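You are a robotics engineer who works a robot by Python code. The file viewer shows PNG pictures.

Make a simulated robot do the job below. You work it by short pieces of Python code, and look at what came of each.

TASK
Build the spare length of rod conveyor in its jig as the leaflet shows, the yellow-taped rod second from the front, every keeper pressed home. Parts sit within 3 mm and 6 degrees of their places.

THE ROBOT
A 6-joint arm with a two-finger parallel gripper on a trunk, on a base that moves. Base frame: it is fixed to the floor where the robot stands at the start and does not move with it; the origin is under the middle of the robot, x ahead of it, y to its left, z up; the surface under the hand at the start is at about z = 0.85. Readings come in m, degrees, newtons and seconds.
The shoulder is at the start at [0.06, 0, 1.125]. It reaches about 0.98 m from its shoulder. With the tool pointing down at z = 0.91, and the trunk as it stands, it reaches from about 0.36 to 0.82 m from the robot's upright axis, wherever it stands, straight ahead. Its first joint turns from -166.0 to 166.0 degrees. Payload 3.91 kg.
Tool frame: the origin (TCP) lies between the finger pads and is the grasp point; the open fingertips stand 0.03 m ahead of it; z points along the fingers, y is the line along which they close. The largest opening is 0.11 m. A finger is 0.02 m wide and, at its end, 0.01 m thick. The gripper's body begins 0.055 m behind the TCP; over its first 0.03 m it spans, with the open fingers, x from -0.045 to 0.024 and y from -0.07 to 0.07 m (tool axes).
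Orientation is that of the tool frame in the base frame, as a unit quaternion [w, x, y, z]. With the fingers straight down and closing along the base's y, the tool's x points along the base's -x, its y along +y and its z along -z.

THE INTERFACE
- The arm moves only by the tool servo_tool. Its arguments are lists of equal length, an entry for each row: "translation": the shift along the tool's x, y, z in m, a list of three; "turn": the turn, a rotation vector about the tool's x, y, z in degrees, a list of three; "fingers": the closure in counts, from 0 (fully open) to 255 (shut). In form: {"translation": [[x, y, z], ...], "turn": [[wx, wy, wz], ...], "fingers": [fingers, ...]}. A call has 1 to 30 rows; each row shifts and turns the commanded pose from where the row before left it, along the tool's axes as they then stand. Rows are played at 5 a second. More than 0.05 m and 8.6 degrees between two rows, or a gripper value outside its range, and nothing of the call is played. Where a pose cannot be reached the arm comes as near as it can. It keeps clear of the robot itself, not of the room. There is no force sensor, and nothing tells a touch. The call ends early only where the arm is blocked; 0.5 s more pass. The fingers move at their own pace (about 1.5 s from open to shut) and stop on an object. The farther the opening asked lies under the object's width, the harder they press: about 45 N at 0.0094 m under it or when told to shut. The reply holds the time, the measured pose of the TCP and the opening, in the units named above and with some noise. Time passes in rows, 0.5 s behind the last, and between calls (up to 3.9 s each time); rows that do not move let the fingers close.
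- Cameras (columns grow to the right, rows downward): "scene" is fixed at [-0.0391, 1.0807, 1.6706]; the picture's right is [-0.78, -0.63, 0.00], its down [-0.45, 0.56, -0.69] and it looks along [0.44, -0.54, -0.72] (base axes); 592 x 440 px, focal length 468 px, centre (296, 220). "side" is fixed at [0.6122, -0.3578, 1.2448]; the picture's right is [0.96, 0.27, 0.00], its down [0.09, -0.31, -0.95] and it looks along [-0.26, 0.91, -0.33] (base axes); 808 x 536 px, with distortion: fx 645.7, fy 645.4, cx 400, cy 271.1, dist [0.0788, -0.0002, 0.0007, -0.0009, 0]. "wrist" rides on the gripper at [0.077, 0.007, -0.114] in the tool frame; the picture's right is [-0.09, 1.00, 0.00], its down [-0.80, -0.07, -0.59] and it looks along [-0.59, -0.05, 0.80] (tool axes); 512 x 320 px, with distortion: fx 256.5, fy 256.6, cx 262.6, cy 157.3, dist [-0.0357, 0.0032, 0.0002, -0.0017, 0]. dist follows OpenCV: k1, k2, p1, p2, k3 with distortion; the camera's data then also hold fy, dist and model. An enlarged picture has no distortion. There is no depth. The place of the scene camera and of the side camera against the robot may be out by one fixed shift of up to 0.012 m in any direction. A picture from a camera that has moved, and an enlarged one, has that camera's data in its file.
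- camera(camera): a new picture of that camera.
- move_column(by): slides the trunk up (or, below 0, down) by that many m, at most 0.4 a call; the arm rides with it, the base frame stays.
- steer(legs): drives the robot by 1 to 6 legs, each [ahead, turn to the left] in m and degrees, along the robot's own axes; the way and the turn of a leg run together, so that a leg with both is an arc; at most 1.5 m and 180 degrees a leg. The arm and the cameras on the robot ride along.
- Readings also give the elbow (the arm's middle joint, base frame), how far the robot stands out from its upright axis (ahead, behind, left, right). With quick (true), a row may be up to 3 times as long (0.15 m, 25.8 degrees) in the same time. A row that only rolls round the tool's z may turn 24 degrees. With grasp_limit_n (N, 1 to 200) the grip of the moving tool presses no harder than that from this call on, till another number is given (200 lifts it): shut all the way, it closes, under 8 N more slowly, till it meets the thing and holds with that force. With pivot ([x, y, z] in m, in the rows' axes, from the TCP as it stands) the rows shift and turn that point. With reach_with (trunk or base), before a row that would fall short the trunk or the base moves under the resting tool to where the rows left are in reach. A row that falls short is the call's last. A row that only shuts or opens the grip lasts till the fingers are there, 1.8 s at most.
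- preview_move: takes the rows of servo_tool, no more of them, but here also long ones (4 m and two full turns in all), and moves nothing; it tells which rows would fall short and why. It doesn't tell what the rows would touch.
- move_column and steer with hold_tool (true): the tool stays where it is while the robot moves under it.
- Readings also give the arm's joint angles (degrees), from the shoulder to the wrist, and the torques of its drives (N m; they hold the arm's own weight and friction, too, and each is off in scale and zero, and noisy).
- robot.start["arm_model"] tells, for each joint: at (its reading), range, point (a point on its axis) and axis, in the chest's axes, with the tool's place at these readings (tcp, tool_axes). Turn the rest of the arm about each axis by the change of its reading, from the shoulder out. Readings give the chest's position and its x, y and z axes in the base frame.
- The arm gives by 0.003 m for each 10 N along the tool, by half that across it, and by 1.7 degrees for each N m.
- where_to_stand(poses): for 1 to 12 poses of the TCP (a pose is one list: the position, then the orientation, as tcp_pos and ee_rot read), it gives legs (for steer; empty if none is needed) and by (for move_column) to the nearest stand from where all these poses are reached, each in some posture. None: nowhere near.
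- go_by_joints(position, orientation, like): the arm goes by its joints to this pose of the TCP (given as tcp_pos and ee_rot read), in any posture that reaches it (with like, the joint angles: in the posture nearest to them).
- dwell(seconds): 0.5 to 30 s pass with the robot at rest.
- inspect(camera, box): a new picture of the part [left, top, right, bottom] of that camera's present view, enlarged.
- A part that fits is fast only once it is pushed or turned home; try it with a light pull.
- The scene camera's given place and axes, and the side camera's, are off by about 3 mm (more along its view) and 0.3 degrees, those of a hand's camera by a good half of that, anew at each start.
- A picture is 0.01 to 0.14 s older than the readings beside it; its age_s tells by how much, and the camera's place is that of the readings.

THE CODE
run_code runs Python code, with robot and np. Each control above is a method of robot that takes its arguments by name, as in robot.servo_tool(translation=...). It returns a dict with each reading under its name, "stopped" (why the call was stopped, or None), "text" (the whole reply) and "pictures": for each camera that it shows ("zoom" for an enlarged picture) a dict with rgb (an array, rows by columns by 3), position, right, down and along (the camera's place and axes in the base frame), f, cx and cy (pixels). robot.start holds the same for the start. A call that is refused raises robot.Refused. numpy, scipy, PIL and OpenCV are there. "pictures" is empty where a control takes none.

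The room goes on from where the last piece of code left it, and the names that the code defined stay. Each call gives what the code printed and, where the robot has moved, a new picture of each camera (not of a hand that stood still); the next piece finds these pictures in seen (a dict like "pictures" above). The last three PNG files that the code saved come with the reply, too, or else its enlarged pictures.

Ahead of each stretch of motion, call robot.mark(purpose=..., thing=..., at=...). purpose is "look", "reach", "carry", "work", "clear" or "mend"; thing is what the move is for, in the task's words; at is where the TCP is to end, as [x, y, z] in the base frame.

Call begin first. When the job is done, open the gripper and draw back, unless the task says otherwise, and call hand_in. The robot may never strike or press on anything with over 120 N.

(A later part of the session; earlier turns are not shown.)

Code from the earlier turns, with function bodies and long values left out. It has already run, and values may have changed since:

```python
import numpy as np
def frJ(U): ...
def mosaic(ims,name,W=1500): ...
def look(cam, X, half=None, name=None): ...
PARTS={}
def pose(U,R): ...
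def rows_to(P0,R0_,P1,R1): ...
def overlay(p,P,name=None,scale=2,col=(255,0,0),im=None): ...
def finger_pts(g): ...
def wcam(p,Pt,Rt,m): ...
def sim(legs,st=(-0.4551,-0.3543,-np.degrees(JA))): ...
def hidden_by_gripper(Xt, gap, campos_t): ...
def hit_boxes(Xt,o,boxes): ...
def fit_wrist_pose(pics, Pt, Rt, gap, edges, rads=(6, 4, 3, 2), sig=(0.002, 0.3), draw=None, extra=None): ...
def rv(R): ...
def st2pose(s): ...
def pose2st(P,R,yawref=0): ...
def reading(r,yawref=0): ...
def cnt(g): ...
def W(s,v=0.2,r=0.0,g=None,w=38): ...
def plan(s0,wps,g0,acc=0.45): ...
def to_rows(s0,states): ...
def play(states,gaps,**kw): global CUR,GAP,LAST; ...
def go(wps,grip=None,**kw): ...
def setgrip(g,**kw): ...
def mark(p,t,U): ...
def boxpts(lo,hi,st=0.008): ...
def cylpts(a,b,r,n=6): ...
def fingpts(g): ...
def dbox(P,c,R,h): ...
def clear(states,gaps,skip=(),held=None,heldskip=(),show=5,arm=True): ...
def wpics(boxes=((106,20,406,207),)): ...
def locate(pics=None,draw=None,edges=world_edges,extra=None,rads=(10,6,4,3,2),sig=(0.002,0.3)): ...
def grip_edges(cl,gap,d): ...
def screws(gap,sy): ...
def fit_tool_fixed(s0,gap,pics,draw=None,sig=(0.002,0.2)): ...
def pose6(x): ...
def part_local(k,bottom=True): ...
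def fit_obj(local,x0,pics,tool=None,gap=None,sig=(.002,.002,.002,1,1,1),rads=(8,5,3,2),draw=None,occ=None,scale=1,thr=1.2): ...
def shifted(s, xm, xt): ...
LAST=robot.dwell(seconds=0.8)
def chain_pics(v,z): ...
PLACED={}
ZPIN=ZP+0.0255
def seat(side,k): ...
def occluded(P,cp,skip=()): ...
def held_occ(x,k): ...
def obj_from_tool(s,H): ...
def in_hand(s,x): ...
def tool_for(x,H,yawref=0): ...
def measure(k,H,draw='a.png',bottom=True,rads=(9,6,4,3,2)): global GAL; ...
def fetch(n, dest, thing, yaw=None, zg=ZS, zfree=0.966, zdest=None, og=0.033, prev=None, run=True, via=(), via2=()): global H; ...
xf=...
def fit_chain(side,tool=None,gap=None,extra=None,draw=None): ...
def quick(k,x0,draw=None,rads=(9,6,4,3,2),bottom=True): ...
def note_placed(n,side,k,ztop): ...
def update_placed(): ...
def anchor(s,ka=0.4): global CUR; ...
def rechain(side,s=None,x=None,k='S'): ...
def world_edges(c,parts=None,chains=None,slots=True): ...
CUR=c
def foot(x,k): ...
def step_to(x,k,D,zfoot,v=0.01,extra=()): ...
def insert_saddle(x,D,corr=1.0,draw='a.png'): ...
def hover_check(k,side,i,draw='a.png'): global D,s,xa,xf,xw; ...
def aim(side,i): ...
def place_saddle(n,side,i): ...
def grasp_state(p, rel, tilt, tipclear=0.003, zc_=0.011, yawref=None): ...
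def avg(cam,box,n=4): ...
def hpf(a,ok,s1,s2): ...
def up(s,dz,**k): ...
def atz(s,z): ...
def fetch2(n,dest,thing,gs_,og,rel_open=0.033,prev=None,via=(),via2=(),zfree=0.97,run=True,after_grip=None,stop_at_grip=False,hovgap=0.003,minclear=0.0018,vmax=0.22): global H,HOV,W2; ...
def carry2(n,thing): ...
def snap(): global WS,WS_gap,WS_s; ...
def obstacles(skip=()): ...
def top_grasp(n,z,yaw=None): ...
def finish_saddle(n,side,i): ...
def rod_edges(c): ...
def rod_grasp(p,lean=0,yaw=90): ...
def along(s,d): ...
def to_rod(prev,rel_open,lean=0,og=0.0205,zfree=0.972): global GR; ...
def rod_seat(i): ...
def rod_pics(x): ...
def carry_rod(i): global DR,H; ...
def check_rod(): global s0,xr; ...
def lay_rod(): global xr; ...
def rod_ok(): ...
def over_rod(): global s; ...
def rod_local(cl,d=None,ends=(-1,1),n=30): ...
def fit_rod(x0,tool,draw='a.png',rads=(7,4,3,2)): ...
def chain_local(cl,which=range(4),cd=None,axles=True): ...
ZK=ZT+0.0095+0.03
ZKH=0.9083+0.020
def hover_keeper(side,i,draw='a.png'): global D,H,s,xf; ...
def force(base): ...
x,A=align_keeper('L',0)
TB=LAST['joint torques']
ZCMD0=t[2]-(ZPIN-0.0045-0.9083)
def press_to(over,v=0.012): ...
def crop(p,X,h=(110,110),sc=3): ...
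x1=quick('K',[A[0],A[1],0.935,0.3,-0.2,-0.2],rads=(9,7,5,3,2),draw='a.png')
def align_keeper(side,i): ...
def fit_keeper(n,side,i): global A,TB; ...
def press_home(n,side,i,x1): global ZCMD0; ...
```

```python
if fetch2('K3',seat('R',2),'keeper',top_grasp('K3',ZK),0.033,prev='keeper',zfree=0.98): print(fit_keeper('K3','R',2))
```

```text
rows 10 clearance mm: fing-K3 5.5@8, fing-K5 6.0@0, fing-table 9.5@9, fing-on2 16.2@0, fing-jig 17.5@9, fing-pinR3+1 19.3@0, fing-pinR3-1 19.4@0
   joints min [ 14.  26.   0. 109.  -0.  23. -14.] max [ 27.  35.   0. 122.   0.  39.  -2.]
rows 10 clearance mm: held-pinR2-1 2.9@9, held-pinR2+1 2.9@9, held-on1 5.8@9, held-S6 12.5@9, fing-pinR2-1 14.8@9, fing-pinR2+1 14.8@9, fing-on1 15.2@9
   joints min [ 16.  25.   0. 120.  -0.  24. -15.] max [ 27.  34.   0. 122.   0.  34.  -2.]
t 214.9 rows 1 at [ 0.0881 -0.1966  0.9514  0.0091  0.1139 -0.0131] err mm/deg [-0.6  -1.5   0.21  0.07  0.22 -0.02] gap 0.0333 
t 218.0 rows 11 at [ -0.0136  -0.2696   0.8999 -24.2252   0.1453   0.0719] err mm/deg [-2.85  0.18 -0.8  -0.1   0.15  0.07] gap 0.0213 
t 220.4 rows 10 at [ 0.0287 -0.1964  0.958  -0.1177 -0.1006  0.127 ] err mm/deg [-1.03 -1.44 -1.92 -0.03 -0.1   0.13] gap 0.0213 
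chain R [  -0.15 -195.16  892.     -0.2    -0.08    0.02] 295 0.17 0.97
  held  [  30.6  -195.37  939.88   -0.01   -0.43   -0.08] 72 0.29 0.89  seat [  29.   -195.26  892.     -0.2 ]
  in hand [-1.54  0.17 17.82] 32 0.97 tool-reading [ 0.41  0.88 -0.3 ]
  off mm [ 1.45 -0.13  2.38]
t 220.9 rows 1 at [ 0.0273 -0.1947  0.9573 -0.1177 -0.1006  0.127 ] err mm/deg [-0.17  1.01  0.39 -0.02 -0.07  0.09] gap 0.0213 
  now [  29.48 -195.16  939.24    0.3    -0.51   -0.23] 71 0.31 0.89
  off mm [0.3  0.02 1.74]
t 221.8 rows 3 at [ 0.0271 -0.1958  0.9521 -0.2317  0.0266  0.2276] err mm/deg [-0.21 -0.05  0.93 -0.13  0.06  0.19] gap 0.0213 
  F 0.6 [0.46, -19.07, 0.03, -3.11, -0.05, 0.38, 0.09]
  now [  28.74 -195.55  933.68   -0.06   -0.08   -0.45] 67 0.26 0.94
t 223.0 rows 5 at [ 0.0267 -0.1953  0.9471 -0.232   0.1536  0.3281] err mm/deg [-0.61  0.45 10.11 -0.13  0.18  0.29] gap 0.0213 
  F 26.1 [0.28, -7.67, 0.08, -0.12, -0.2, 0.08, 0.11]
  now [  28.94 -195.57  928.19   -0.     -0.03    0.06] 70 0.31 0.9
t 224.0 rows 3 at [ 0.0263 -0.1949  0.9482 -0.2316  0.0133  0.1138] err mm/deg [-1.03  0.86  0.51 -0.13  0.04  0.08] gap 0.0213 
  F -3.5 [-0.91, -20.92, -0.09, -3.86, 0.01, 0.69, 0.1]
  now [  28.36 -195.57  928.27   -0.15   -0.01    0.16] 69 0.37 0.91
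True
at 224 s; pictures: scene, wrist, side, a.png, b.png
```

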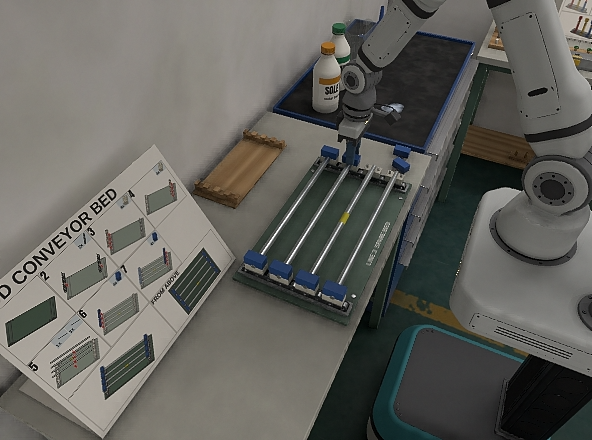

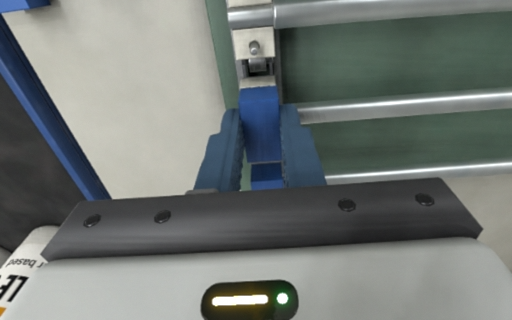

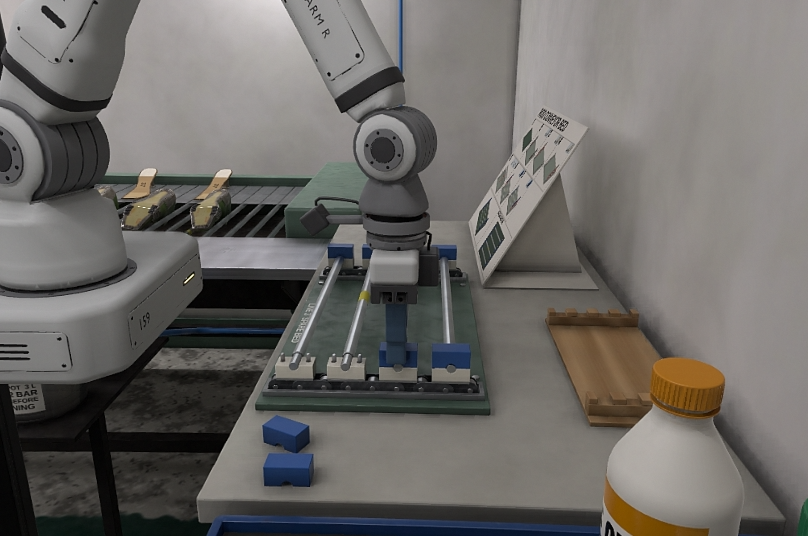

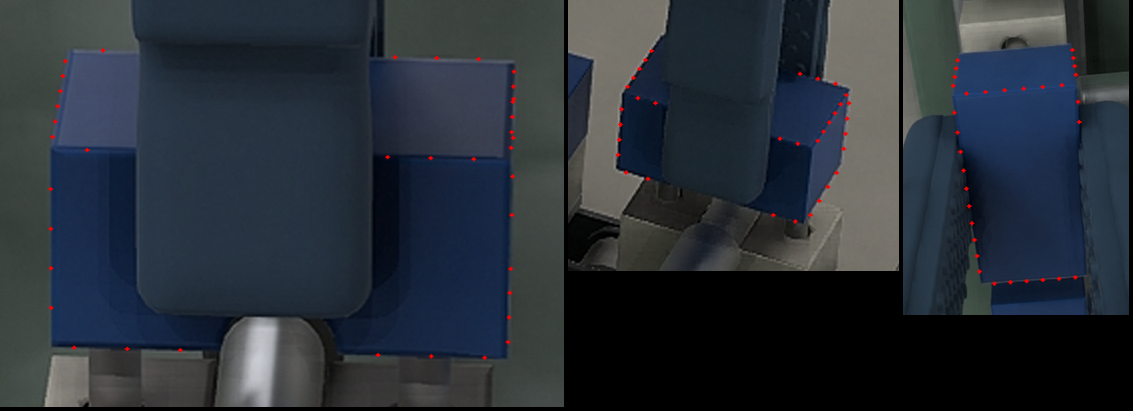

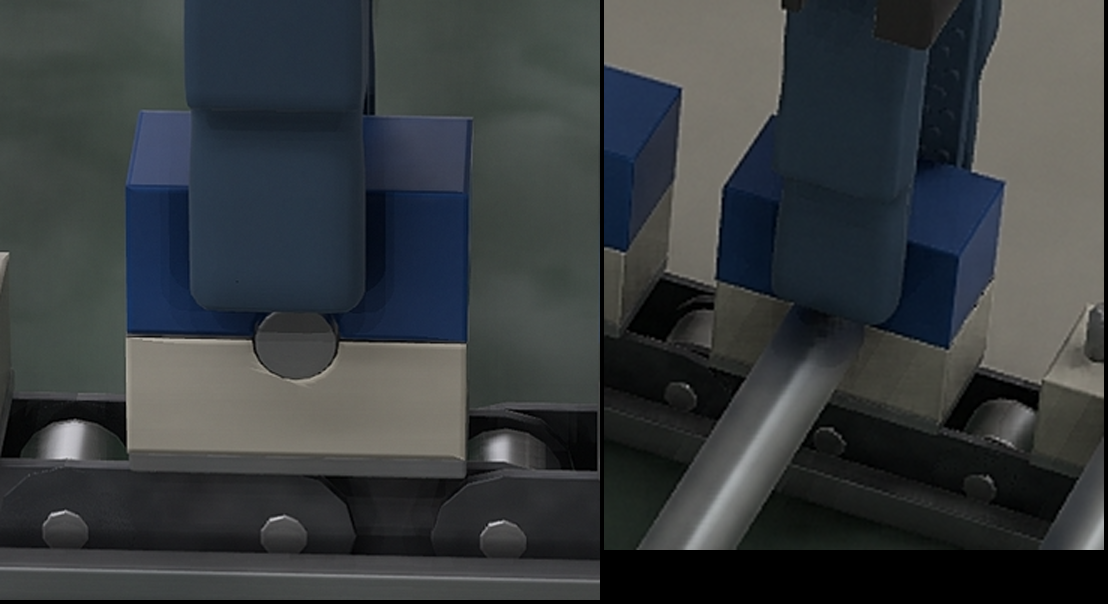

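```python
ZK+=0.0007
if fetch2('K1',seat('R',1),'keeper',top_grasp('K1',ZK),0.033,prev='keeper',zfree=0.98): print(fit_keeper('K1','R',1))
```

```text
rows 11 clearance mm: fing-K3 5.0@0, fing-K1 5.5@9, fing-trolley 9.0@10, fing-table 10.2@10, fing-K2 12.1@9, fing-on1 12.4@0, fing-pinR2-1 16.5@0
   joints min [ 16.  24.   0. 120.  -0.  22. -39.] max [ 39.  34.   0. 124.   0.  34. -16.]
rows 10 clearance mm: held-pinR1-1 2.9@9, held-pinR1+1 2.9@9, held-on3 5.8@9, held-S7 12.5@9, fing-pinR1+1 15.4@9, fing-pinR1-1 15.4@9, fing-on3 15.9@9
   joints min [ 18.  21.   0. 124.  -0.  23. -39.] max [ 39.  33.   0. 130.   0.  32. -18.]
t 224.6 rows 1 at [ 0.0265 -0.1953  0.9491 -0.2316  0.0133  0.1138] err mm/deg [-0.83  0.4   1.41 -0.13  0.04  0.08] gap 0.0334 
t 227.8 rows 12 at [-0.0685 -0.3428  0.9011  0.2371  0.215  -0.1396] err mm/deg [-1.65 -1.36 -0.3   0.09  0.21 -0.14] gap 0.0213 
t 230.3 rows 10 at [-0.0303 -0.1957  0.9609 -0.2316  0.1138 -0.0133] err mm/deg [-0.97 -0.62  0.26 -0.03  0.11 -0.01] gap 0.0213 
chain R [  -0.86 -195.2   892.     -0.18   -0.08   -0.04] 264 0.18 0.98
  held  [ -29.52 -195.52  940.38   -0.14    0.1     0.01] 69 0.35 0.91  seat [ -30.01 -195.11  892.     -0.18]
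  in hand [-0.49  0.1  19.44] 26 0.92 tool-reading [ 0.23  0.06 -1.07]
  off mm [ 0.53 -0.4   2.88]
t 231.2 rows 4 at [-0.0303 -0.1946  0.9556 -0.2316  0.1138 -0.0133] err mm/deg [ 0.14  0.72  2.33 -0.02  0.08 -0.01] gap 0.0213 
  F 2.3 [-0.76, -16.67, 0.04, -3.11, 0.19, 0.05, 0.04]
  now [ -29.93 -194.59  935.51   -0.13    0.11    0.05] 68 0.38 0.88
NOT ENTERED [-0.0299 -0.1946  0.9355 -0.1281  0.1088  0.0476]
False
at 231 s; pictures: scene, wrist, side, a.png
```

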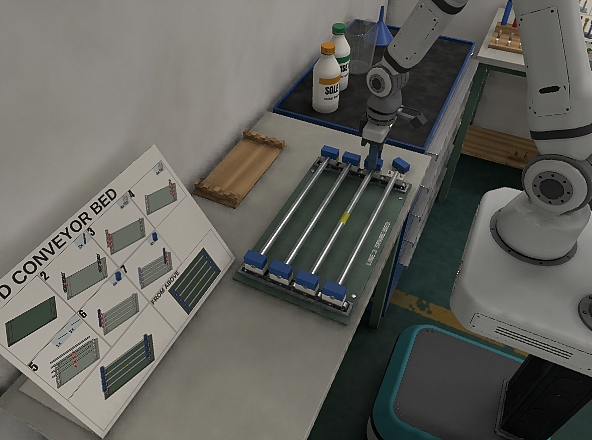

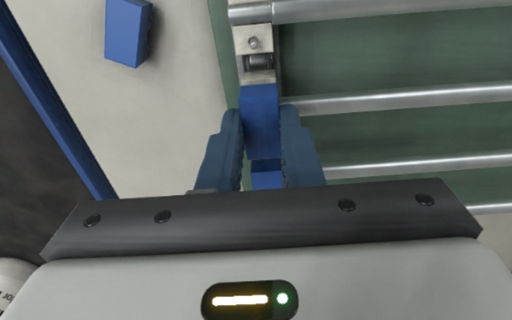

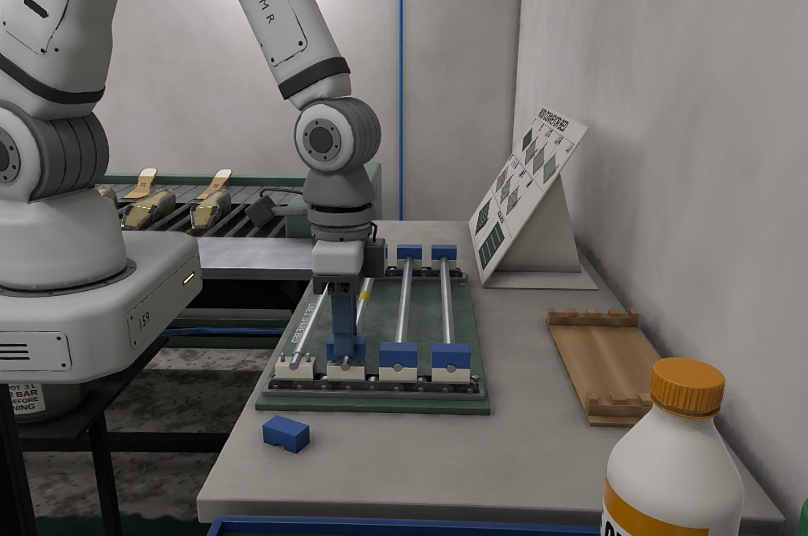

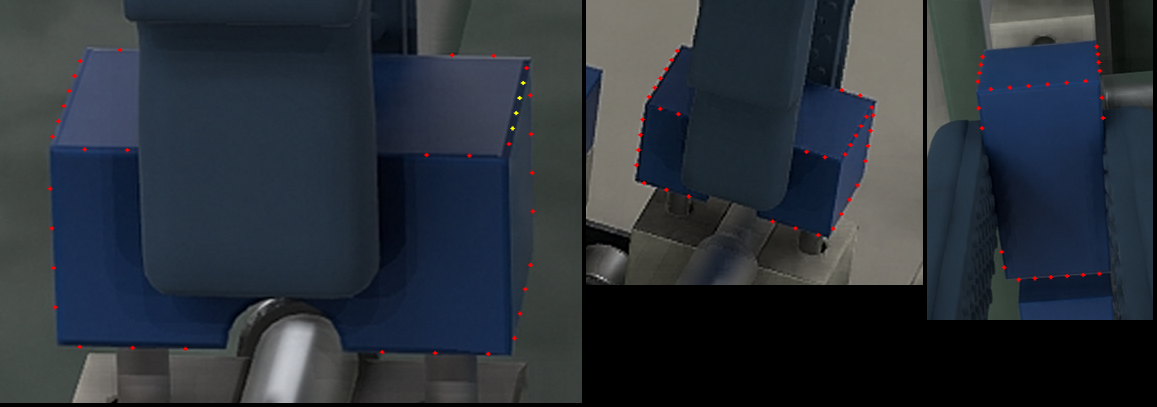

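```python
mark('mend','keeper',CUR)
t=CUR.copy(); t[1]-=0.0007; t[2]-=0.0005
go([W(t,v=0.004)]); print(force(TB),LAST['joint torques'])
x1=quick('K',[A[0],A[1],0.934,-0.15,0,0],rads=(9,7,5,3,2),draw='a.png')
if x1[2]<0.9345: print(press_home('K1','R',1,x1))
```

```text
t 231.8 rows 2 at [-0.0312 -0.1948  0.9547 -0.2316  0.1138 -0.0133] err mm/deg [-0.73  1.21  1.93 -0.02  0.08 -0.01] gap 0.0213 
-1.2721367293017263 [-0.21, -18.07, 0.08, -3.38, 0.12, 0.14, 0.06]
  now [ -29.78 -194.79  933.79    0.04   -0.17   -0.04] 72 0.22 0.93
t 233.0 rows 5 at [-0.0314 -0.195   0.9492 -0.3447  0.3146 -0.2678] err mm/deg [-0.87  1.04 10.73 -0.14  0.28 -0.26] gap 0.0213 
  F 29.9 [-0.14, -5.8, 0.07, -0.32, 0.02, -0.4, 0.11]
  now [ -30.03 -194.92  928.45    0.06    0.18   -0.09] 67 0.23 0.84
t 233.9 rows 3 at [-0.0312 -0.1954  0.9493 -0.2315  0.2276 -0.0266] err mm/deg [-0.76  0.6   0.13 -0.02  0.19 -0.02] gap 0.0213 
  F -6.5 [0.25, -20.13, 0.0, -4.7, 0.03, -0.08, 0.07]
  now [ -29.96 -195.1   928.5     0.02   -0.06    0.13] 70 0.23 0.87
True
at 234 s; pictures: scene, wrist, side, a.png, b.png
```

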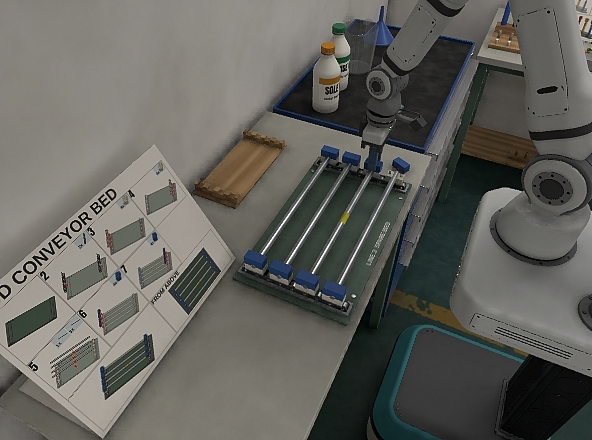

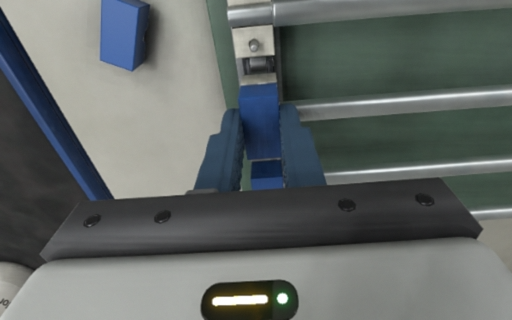

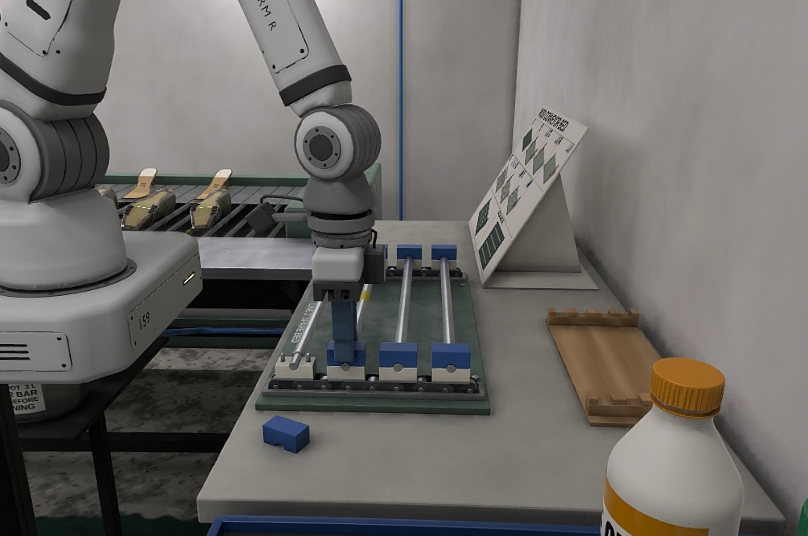

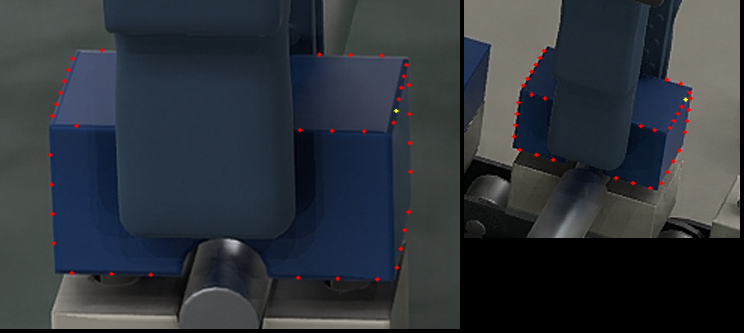

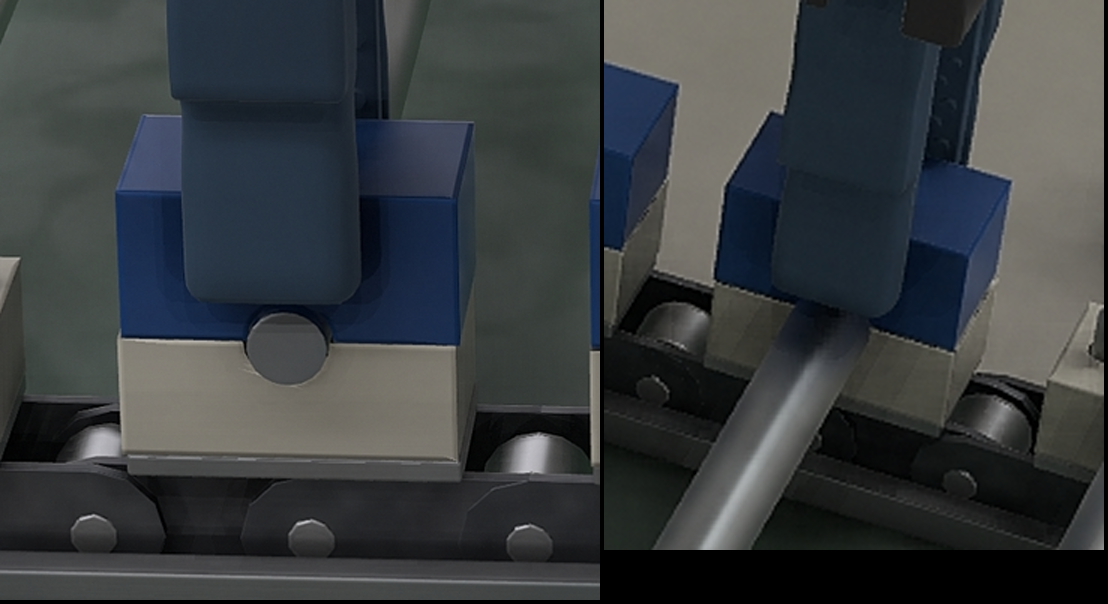

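```python
if fetch2('K2',seat('R',0),'keeper',top_grasp('K2',ZK),0.033,prev='keeper',zfree=0.98): print(fit_keeper('K2','R',0))
```

```text
rows 10 clearance mm: fing-K1 4.6@0, fing-K2 5.5@8, fing-table 10.2@9, fing-on3 14.3@0, fing-pinR1-1 17.4@0, fing-pinR1+1 17.5@0, fing-S7 21.5@0
   joints min [ 18.  20.   0. 130.  -0.  17. -18.] max [ 33.  31.   0. 132.   0.  30.  -6.]
rows 10 clearance mm: held-pinR0-1 2.9@9, held-pinR0+1 2.9@9, held-on0 5.4@9, held-S5 12.5@9, fing-pinR0+1 15.3@9, fing-pinR0-1 15.3@9, fing-on0 15.4@9
   joints min [ 21.  16.   0. 132.  -0.  18. -21.] max [ 33.  30.   0. 139.   0.  28.  -6.]
t 234.7 rows 1 at [-0.0301 -0.1955  0.9515 -0.2315  0.3414 -0.0399] err mm/deg [ 0.35  0.55  2.33 -0.02  0.31 -0.04] gap 0.0331 
t 237.7 rows 11 at [ -0.0828  -0.2826   0.9031 -27.2254   0.0395   0.1076] err mm/deg [-0.9   0.93  1.7  -0.35  0.04  0.11] gap 0.0212 
t 240.0 rows 10 at [-0.0872 -0.192   0.9597 -0.3455 -0.0134 -0.1138] err mm/deg [ 1.09  2.95 -0.82 -0.17 -0.01 -0.11] gap 0.0212 
chain R [  -0.56 -195.44  892.     -0.11   -0.07    0.04] 222 0.18 1.0
  held  [ -86.29 -192.85  940.4     0.14    0.28   -0.5 ] 71 0.22 0.86  seat [ -88.01 -195.26  892.     -0.11]
  in hand [-0.64  0.11 20.17] 25 1.0 tool-reading [ 0.3  -0.94  0.87]
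  off mm [1.82 2.24 2.9 ]
t 240.8 rows 2 at [-0.0902 -0.1955  0.9582 -0.3453  0.1004 -0.1272] err mm/deg [-1.36 -0.62 -0.71 -0.12  0.1  -0.09] gap 0.0212 
  now [ -89.1  -195.57  938.83    0.11    0.09   -0.57] 66 0.34 0.94
  off mm [-1.06 -0.51  1.33]
t 241.4 rows 1 at [-0.0882 -0.1941  0.9597 -0.4591  0.0868 -0.2411] err mm/deg [-0.45  0.26  0.62 -0.23  0.09 -0.21] gap 0.0212 
  now [ -88.18 -195.07  939.06    0.03    1.01   -0.62] 69 0.3 0.91
  off mm [ 0.19 -0.02  1.56]
t 242.3 rows 3 at [-0.0885 -0.1949  0.9549 -0.4592  0.1003 -0.1273] err mm/deg [-0.6  -0.51  1.38 -0.23  0.1  -0.09] gap 0.0212 
  F 0.3 [-0.3, -14.31, 0.17, -3.03, -0.04, 0.18, 0.1]
  now [ -88.51 -195.28  934.25    0.13    0.79   -0.51] 67 0.2 0.94
t 243.5 rows 5 at [-0.0894 -0.1946  0.9499 -0.4591  0.2141 -0.1408] err mm/deg [-1.45 -0.21 11.13 -0.23  0.22 -0.11] gap 0.0212 
  F 30.1 [0.06, -4.24, 0.17, 0.51, -0.15, -0.22, 0.09]
  now [ -88.17 -195.33  928.59    0.13    0.78   -0.12] 70 0.22 0.84
t 244.3 rows 3 at [-0.0894 -0.1947  0.95   -0.4592  0.1003 -0.1273] err mm/deg [-1.48 -0.31  0.53 -0.23  0.1  -0.09] gap 0.0212 
  F -5.4 [0.19, -16.25, 0.01, -2.3, -0.15, 0.28, 0.09]
  now [ -88.16 -195.37  928.63    0.11    0.76   -0.09] 71 0.25 0.83
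True
at 244 s; pictures: scene, wrist, side, a.png, b.png
```

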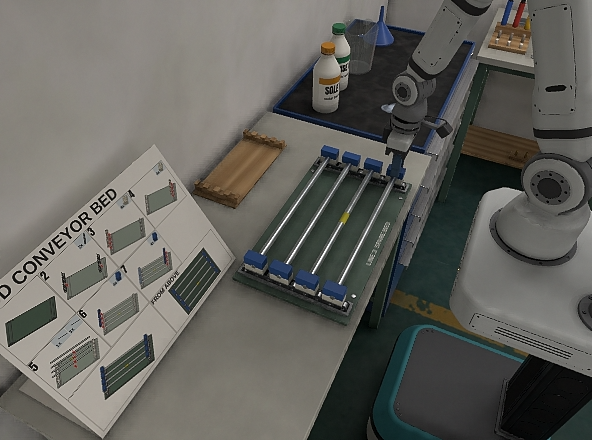

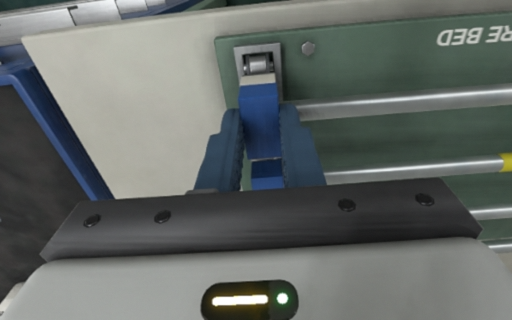

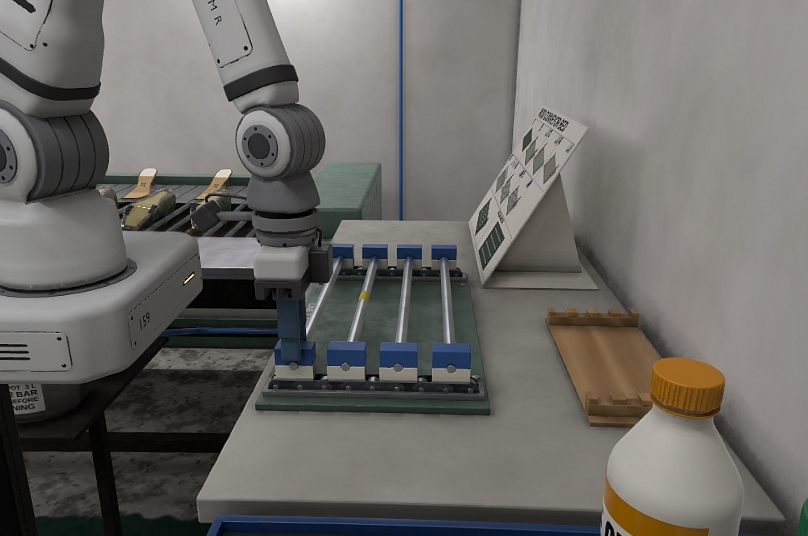

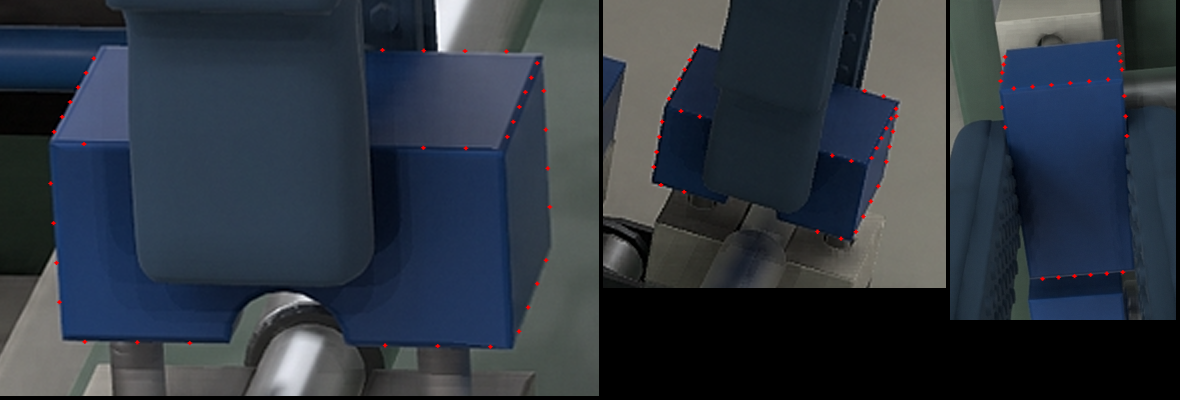

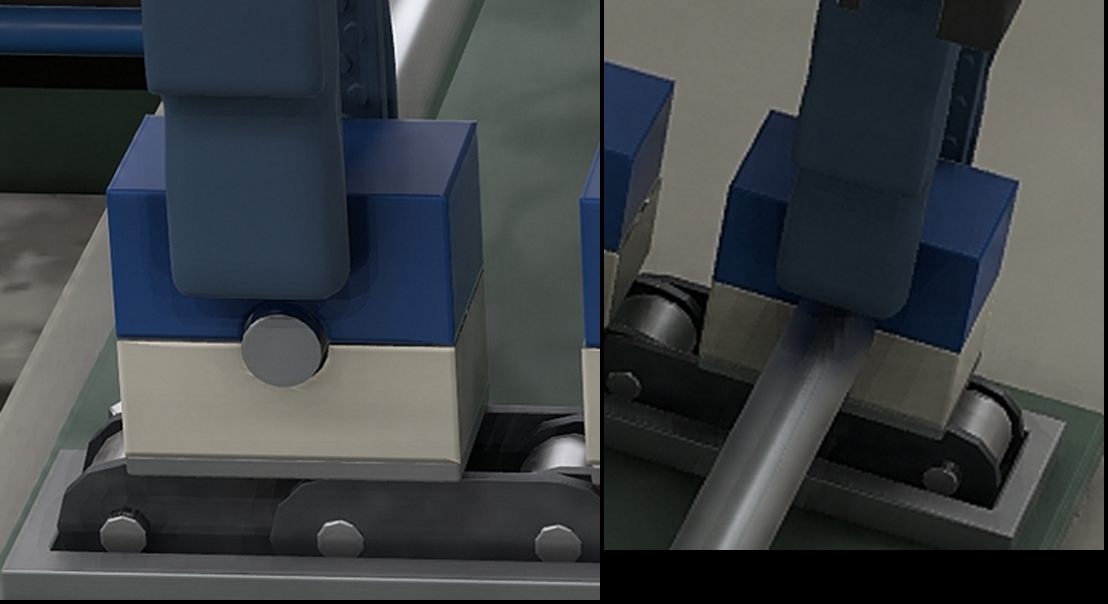

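```python
c=CUR.copy(); end=np.array([-0.06,-0.21,1.12,0,0,0])
w=[W(atz(c,0.99),v=0.1,r=0.015),W(end,v=0.2,g=0.11)]
st,g=plan(c,w,0.04); clear(st,g)
mark('clear','keeper',end); setgrip(0.04); go(w)
s0=reading(LAST); gap=LAST['finger_gap']
rechain('L',s0); rechain('R',s0)
for n,(side,i) in PLACED.items():
    if n[0]!='K': continue
    X=frJ(PARTS[n][:3])-[0,0,0.01]; pf=[look('side',X),look('scene',X)]
    x,inf=fit_obj(part_local('K'),list(PARTS[n])+[0,0],pf,s0,gap,rads=(6,4,3,2),occ=lambda P,cp: occluded(P,cp,skip=(n,)),sig=(.001,.001,.002,.7,.7,.5))
    print(side,i,'off nominal mm',np.round((x[:3]-[(i-1.5)*0.0583,0.195 if side=='L' else -0.1952,0.9283])*1e3,2),'deg',np.round(x[3:],2),inf['n'],inf['inl'])
for i in range(4): fit_rod(np.array([(i-1.5)*0.0583,-0.0004,0.9077,0,0,0]),s0,draw=None)
look('side',frJ([0,-0.195,0.905]),half=115,name='a.png'); look('side',frJ([0,0.195,0.905]),half=75,name='b.png'); look('scene',frJ([0,0.0,0.905]),half=125,name='c.png')
```

```text
rows 8 clearance mm: fing-K2 8.1@0, fing-on0 13.7@0, fing-pinR0-1 20.2@0, fing-pinR0+1 20.2@0, fing-S5 22.4@0
   joints min [ 21.   3.   0. 126.  -0.  22. -22.] max [ 22.  19.   0. 139.  -0.  52. -20.]
t 245.1 rows 1 at [-0.089  -0.1945  0.9503 -0.3453  0.1004 -0.1272] err mm/deg [-1.14 -0.18  0.83 -0.12  0.1  -0.09] gap 0.0401 
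t 247.1 rows 8 at [-0.0634 -0.2108  1.1221 -0.1171  0.442  -0.1665] err mm/deg [-3.35 -0.77  2.1  -0.12  0.44 -0.17] gap 0.11 
chain L [ -0.75 194.36 892.1   -0.02  -0.09  -0.08] 245 0.17 0.99
chain R [  -0.78 -195.48  892.     -0.04   -0.07    0.07] 205 0.15 1.0
L 0 off nominal mm [-0.7  -0.58  0.43] deg [ 0.36  0.13 -0.29] 97 0.71
L 1 off nominal mm [-0.67 -0.54  0.34] deg [-0.15  0.04 -0.15] 100 0.82
L 2 off nominal mm [-0.7  -0.65  0.25] deg [-0.01 -0.04 -0.14] 100 0.88
L 3 off nominal mm [-0.71 -0.71  0.14] deg [-0.17  0.   -0.27] 99 0.88
R 3 off nominal mm [-0.7  -0.25  0.25] deg [-0.1   0.1  -0.48] 94 0.94
R 2 off nominal mm [-0.7  -0.18  0.3 ] deg [ 0.2  -0.26 -0.52] 95 0.96
R 1 off nominal mm [-0.74  0.16  0.23] deg [ 0.04 -0.03 -0.57] 94 0.83
R 0 off nominal mm [-0.87 -0.01  0.39] deg [ 0.15  0.67 -0.03] 94 0.78
  rod [-88.08  -1.64 906.63  -0.12   0.    -0.31] 74 0.14 0.95 ends [-87.7 193.4 905.6] [ -88.5 -196.6  907.7]
  rod [-29.72  -1.68 907.16  -0.16   0.    -0.19] 68 0.12 0.93 ends [-29.2 193.3 906.5] [ -30.3 -196.7  907.8]
  rod [ 28.29  -0.12 907.49   0.01  -0.    -0.02] 93 0.13 0.91 ends [ 28.2 194.9 907.4] [  28.3 -195.1  907.6]
  rod [ 87.09  -0.69 907.42  -0.    -0.     0.02] 102 0.21 0.94 ends [ 87.1 194.3 907.5] [  87.1 -195.7  907.4]
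at 247 s; pictures: scene, wrist, side, a.png, b.png, c.png
```

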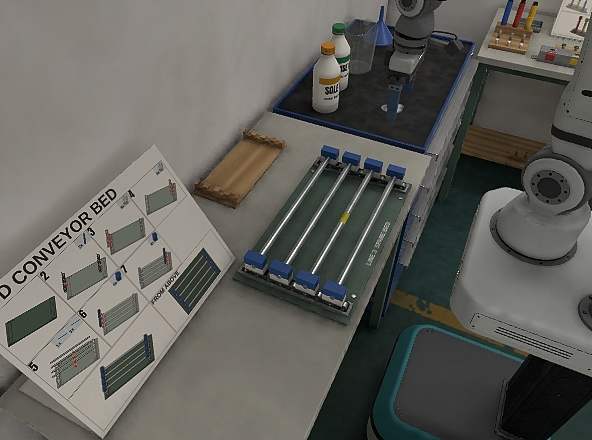

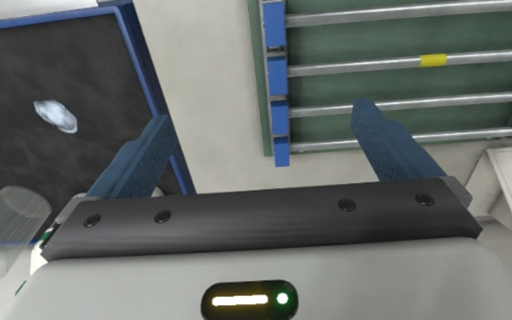

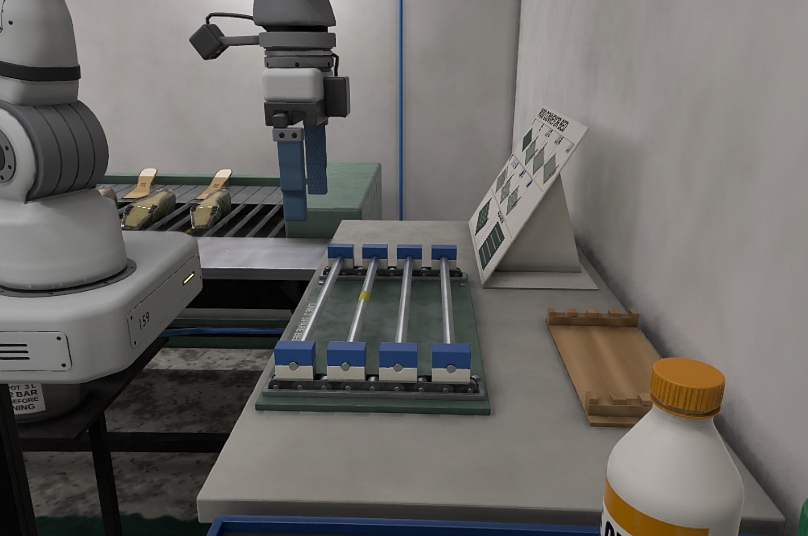

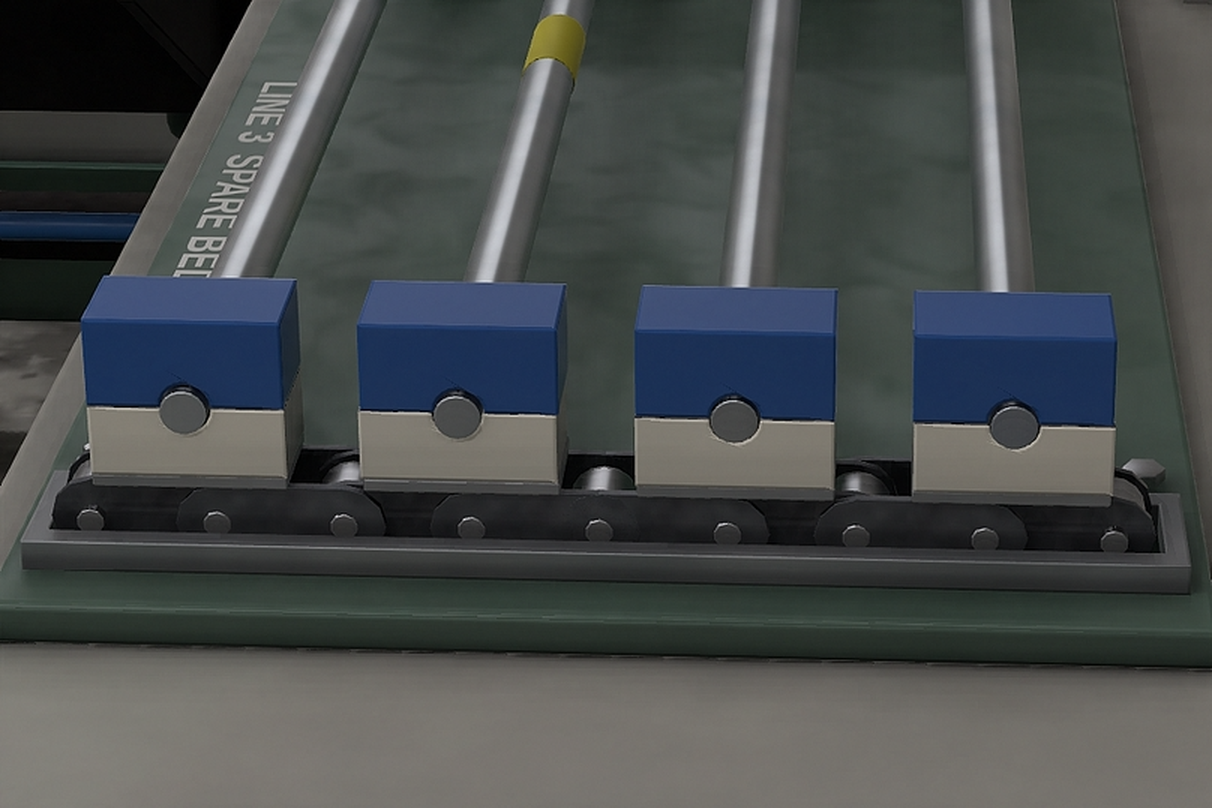

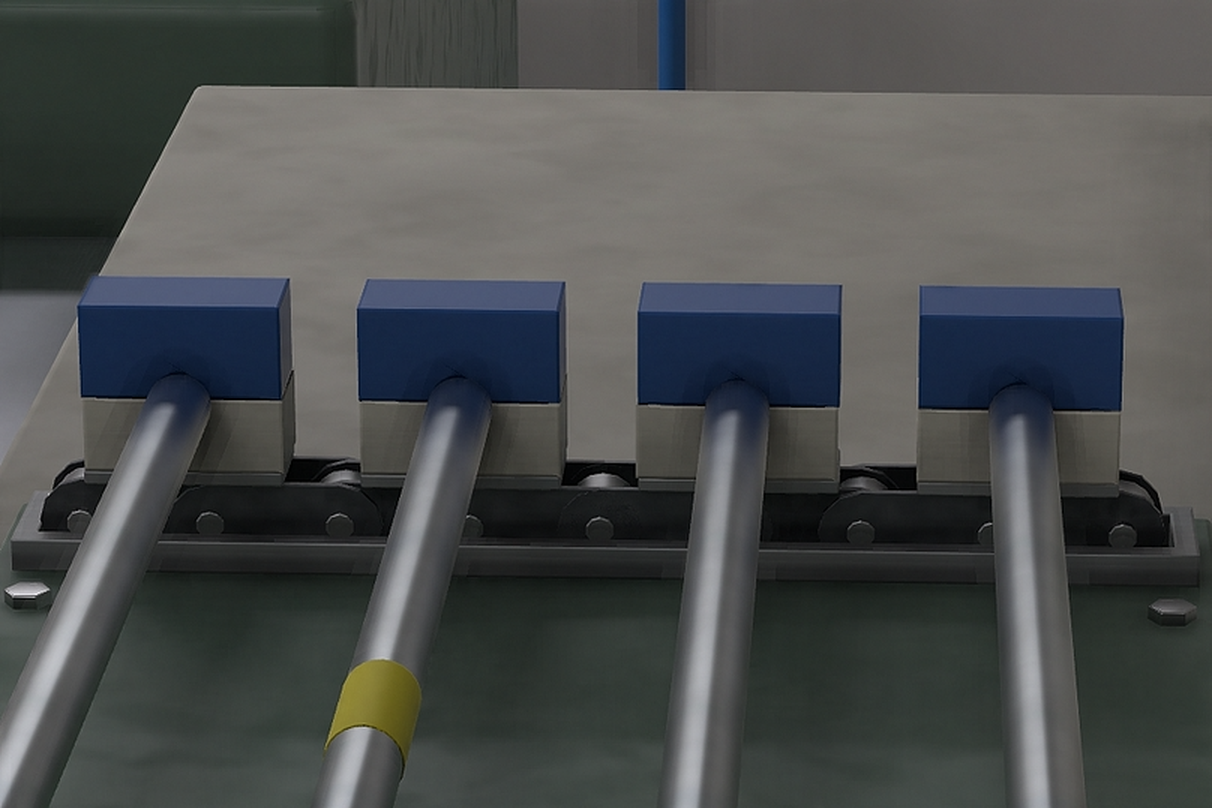

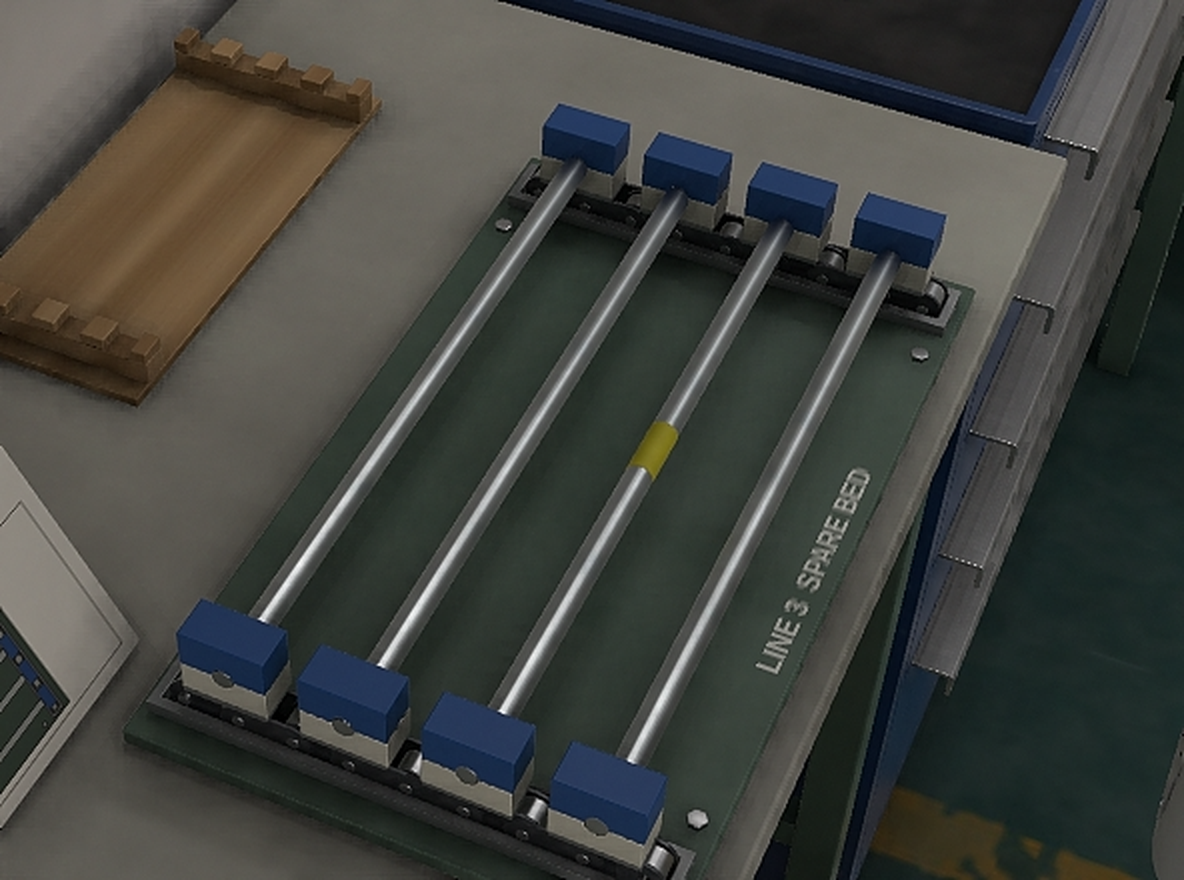

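Request:
hand_in()

```text
Handed in.
```

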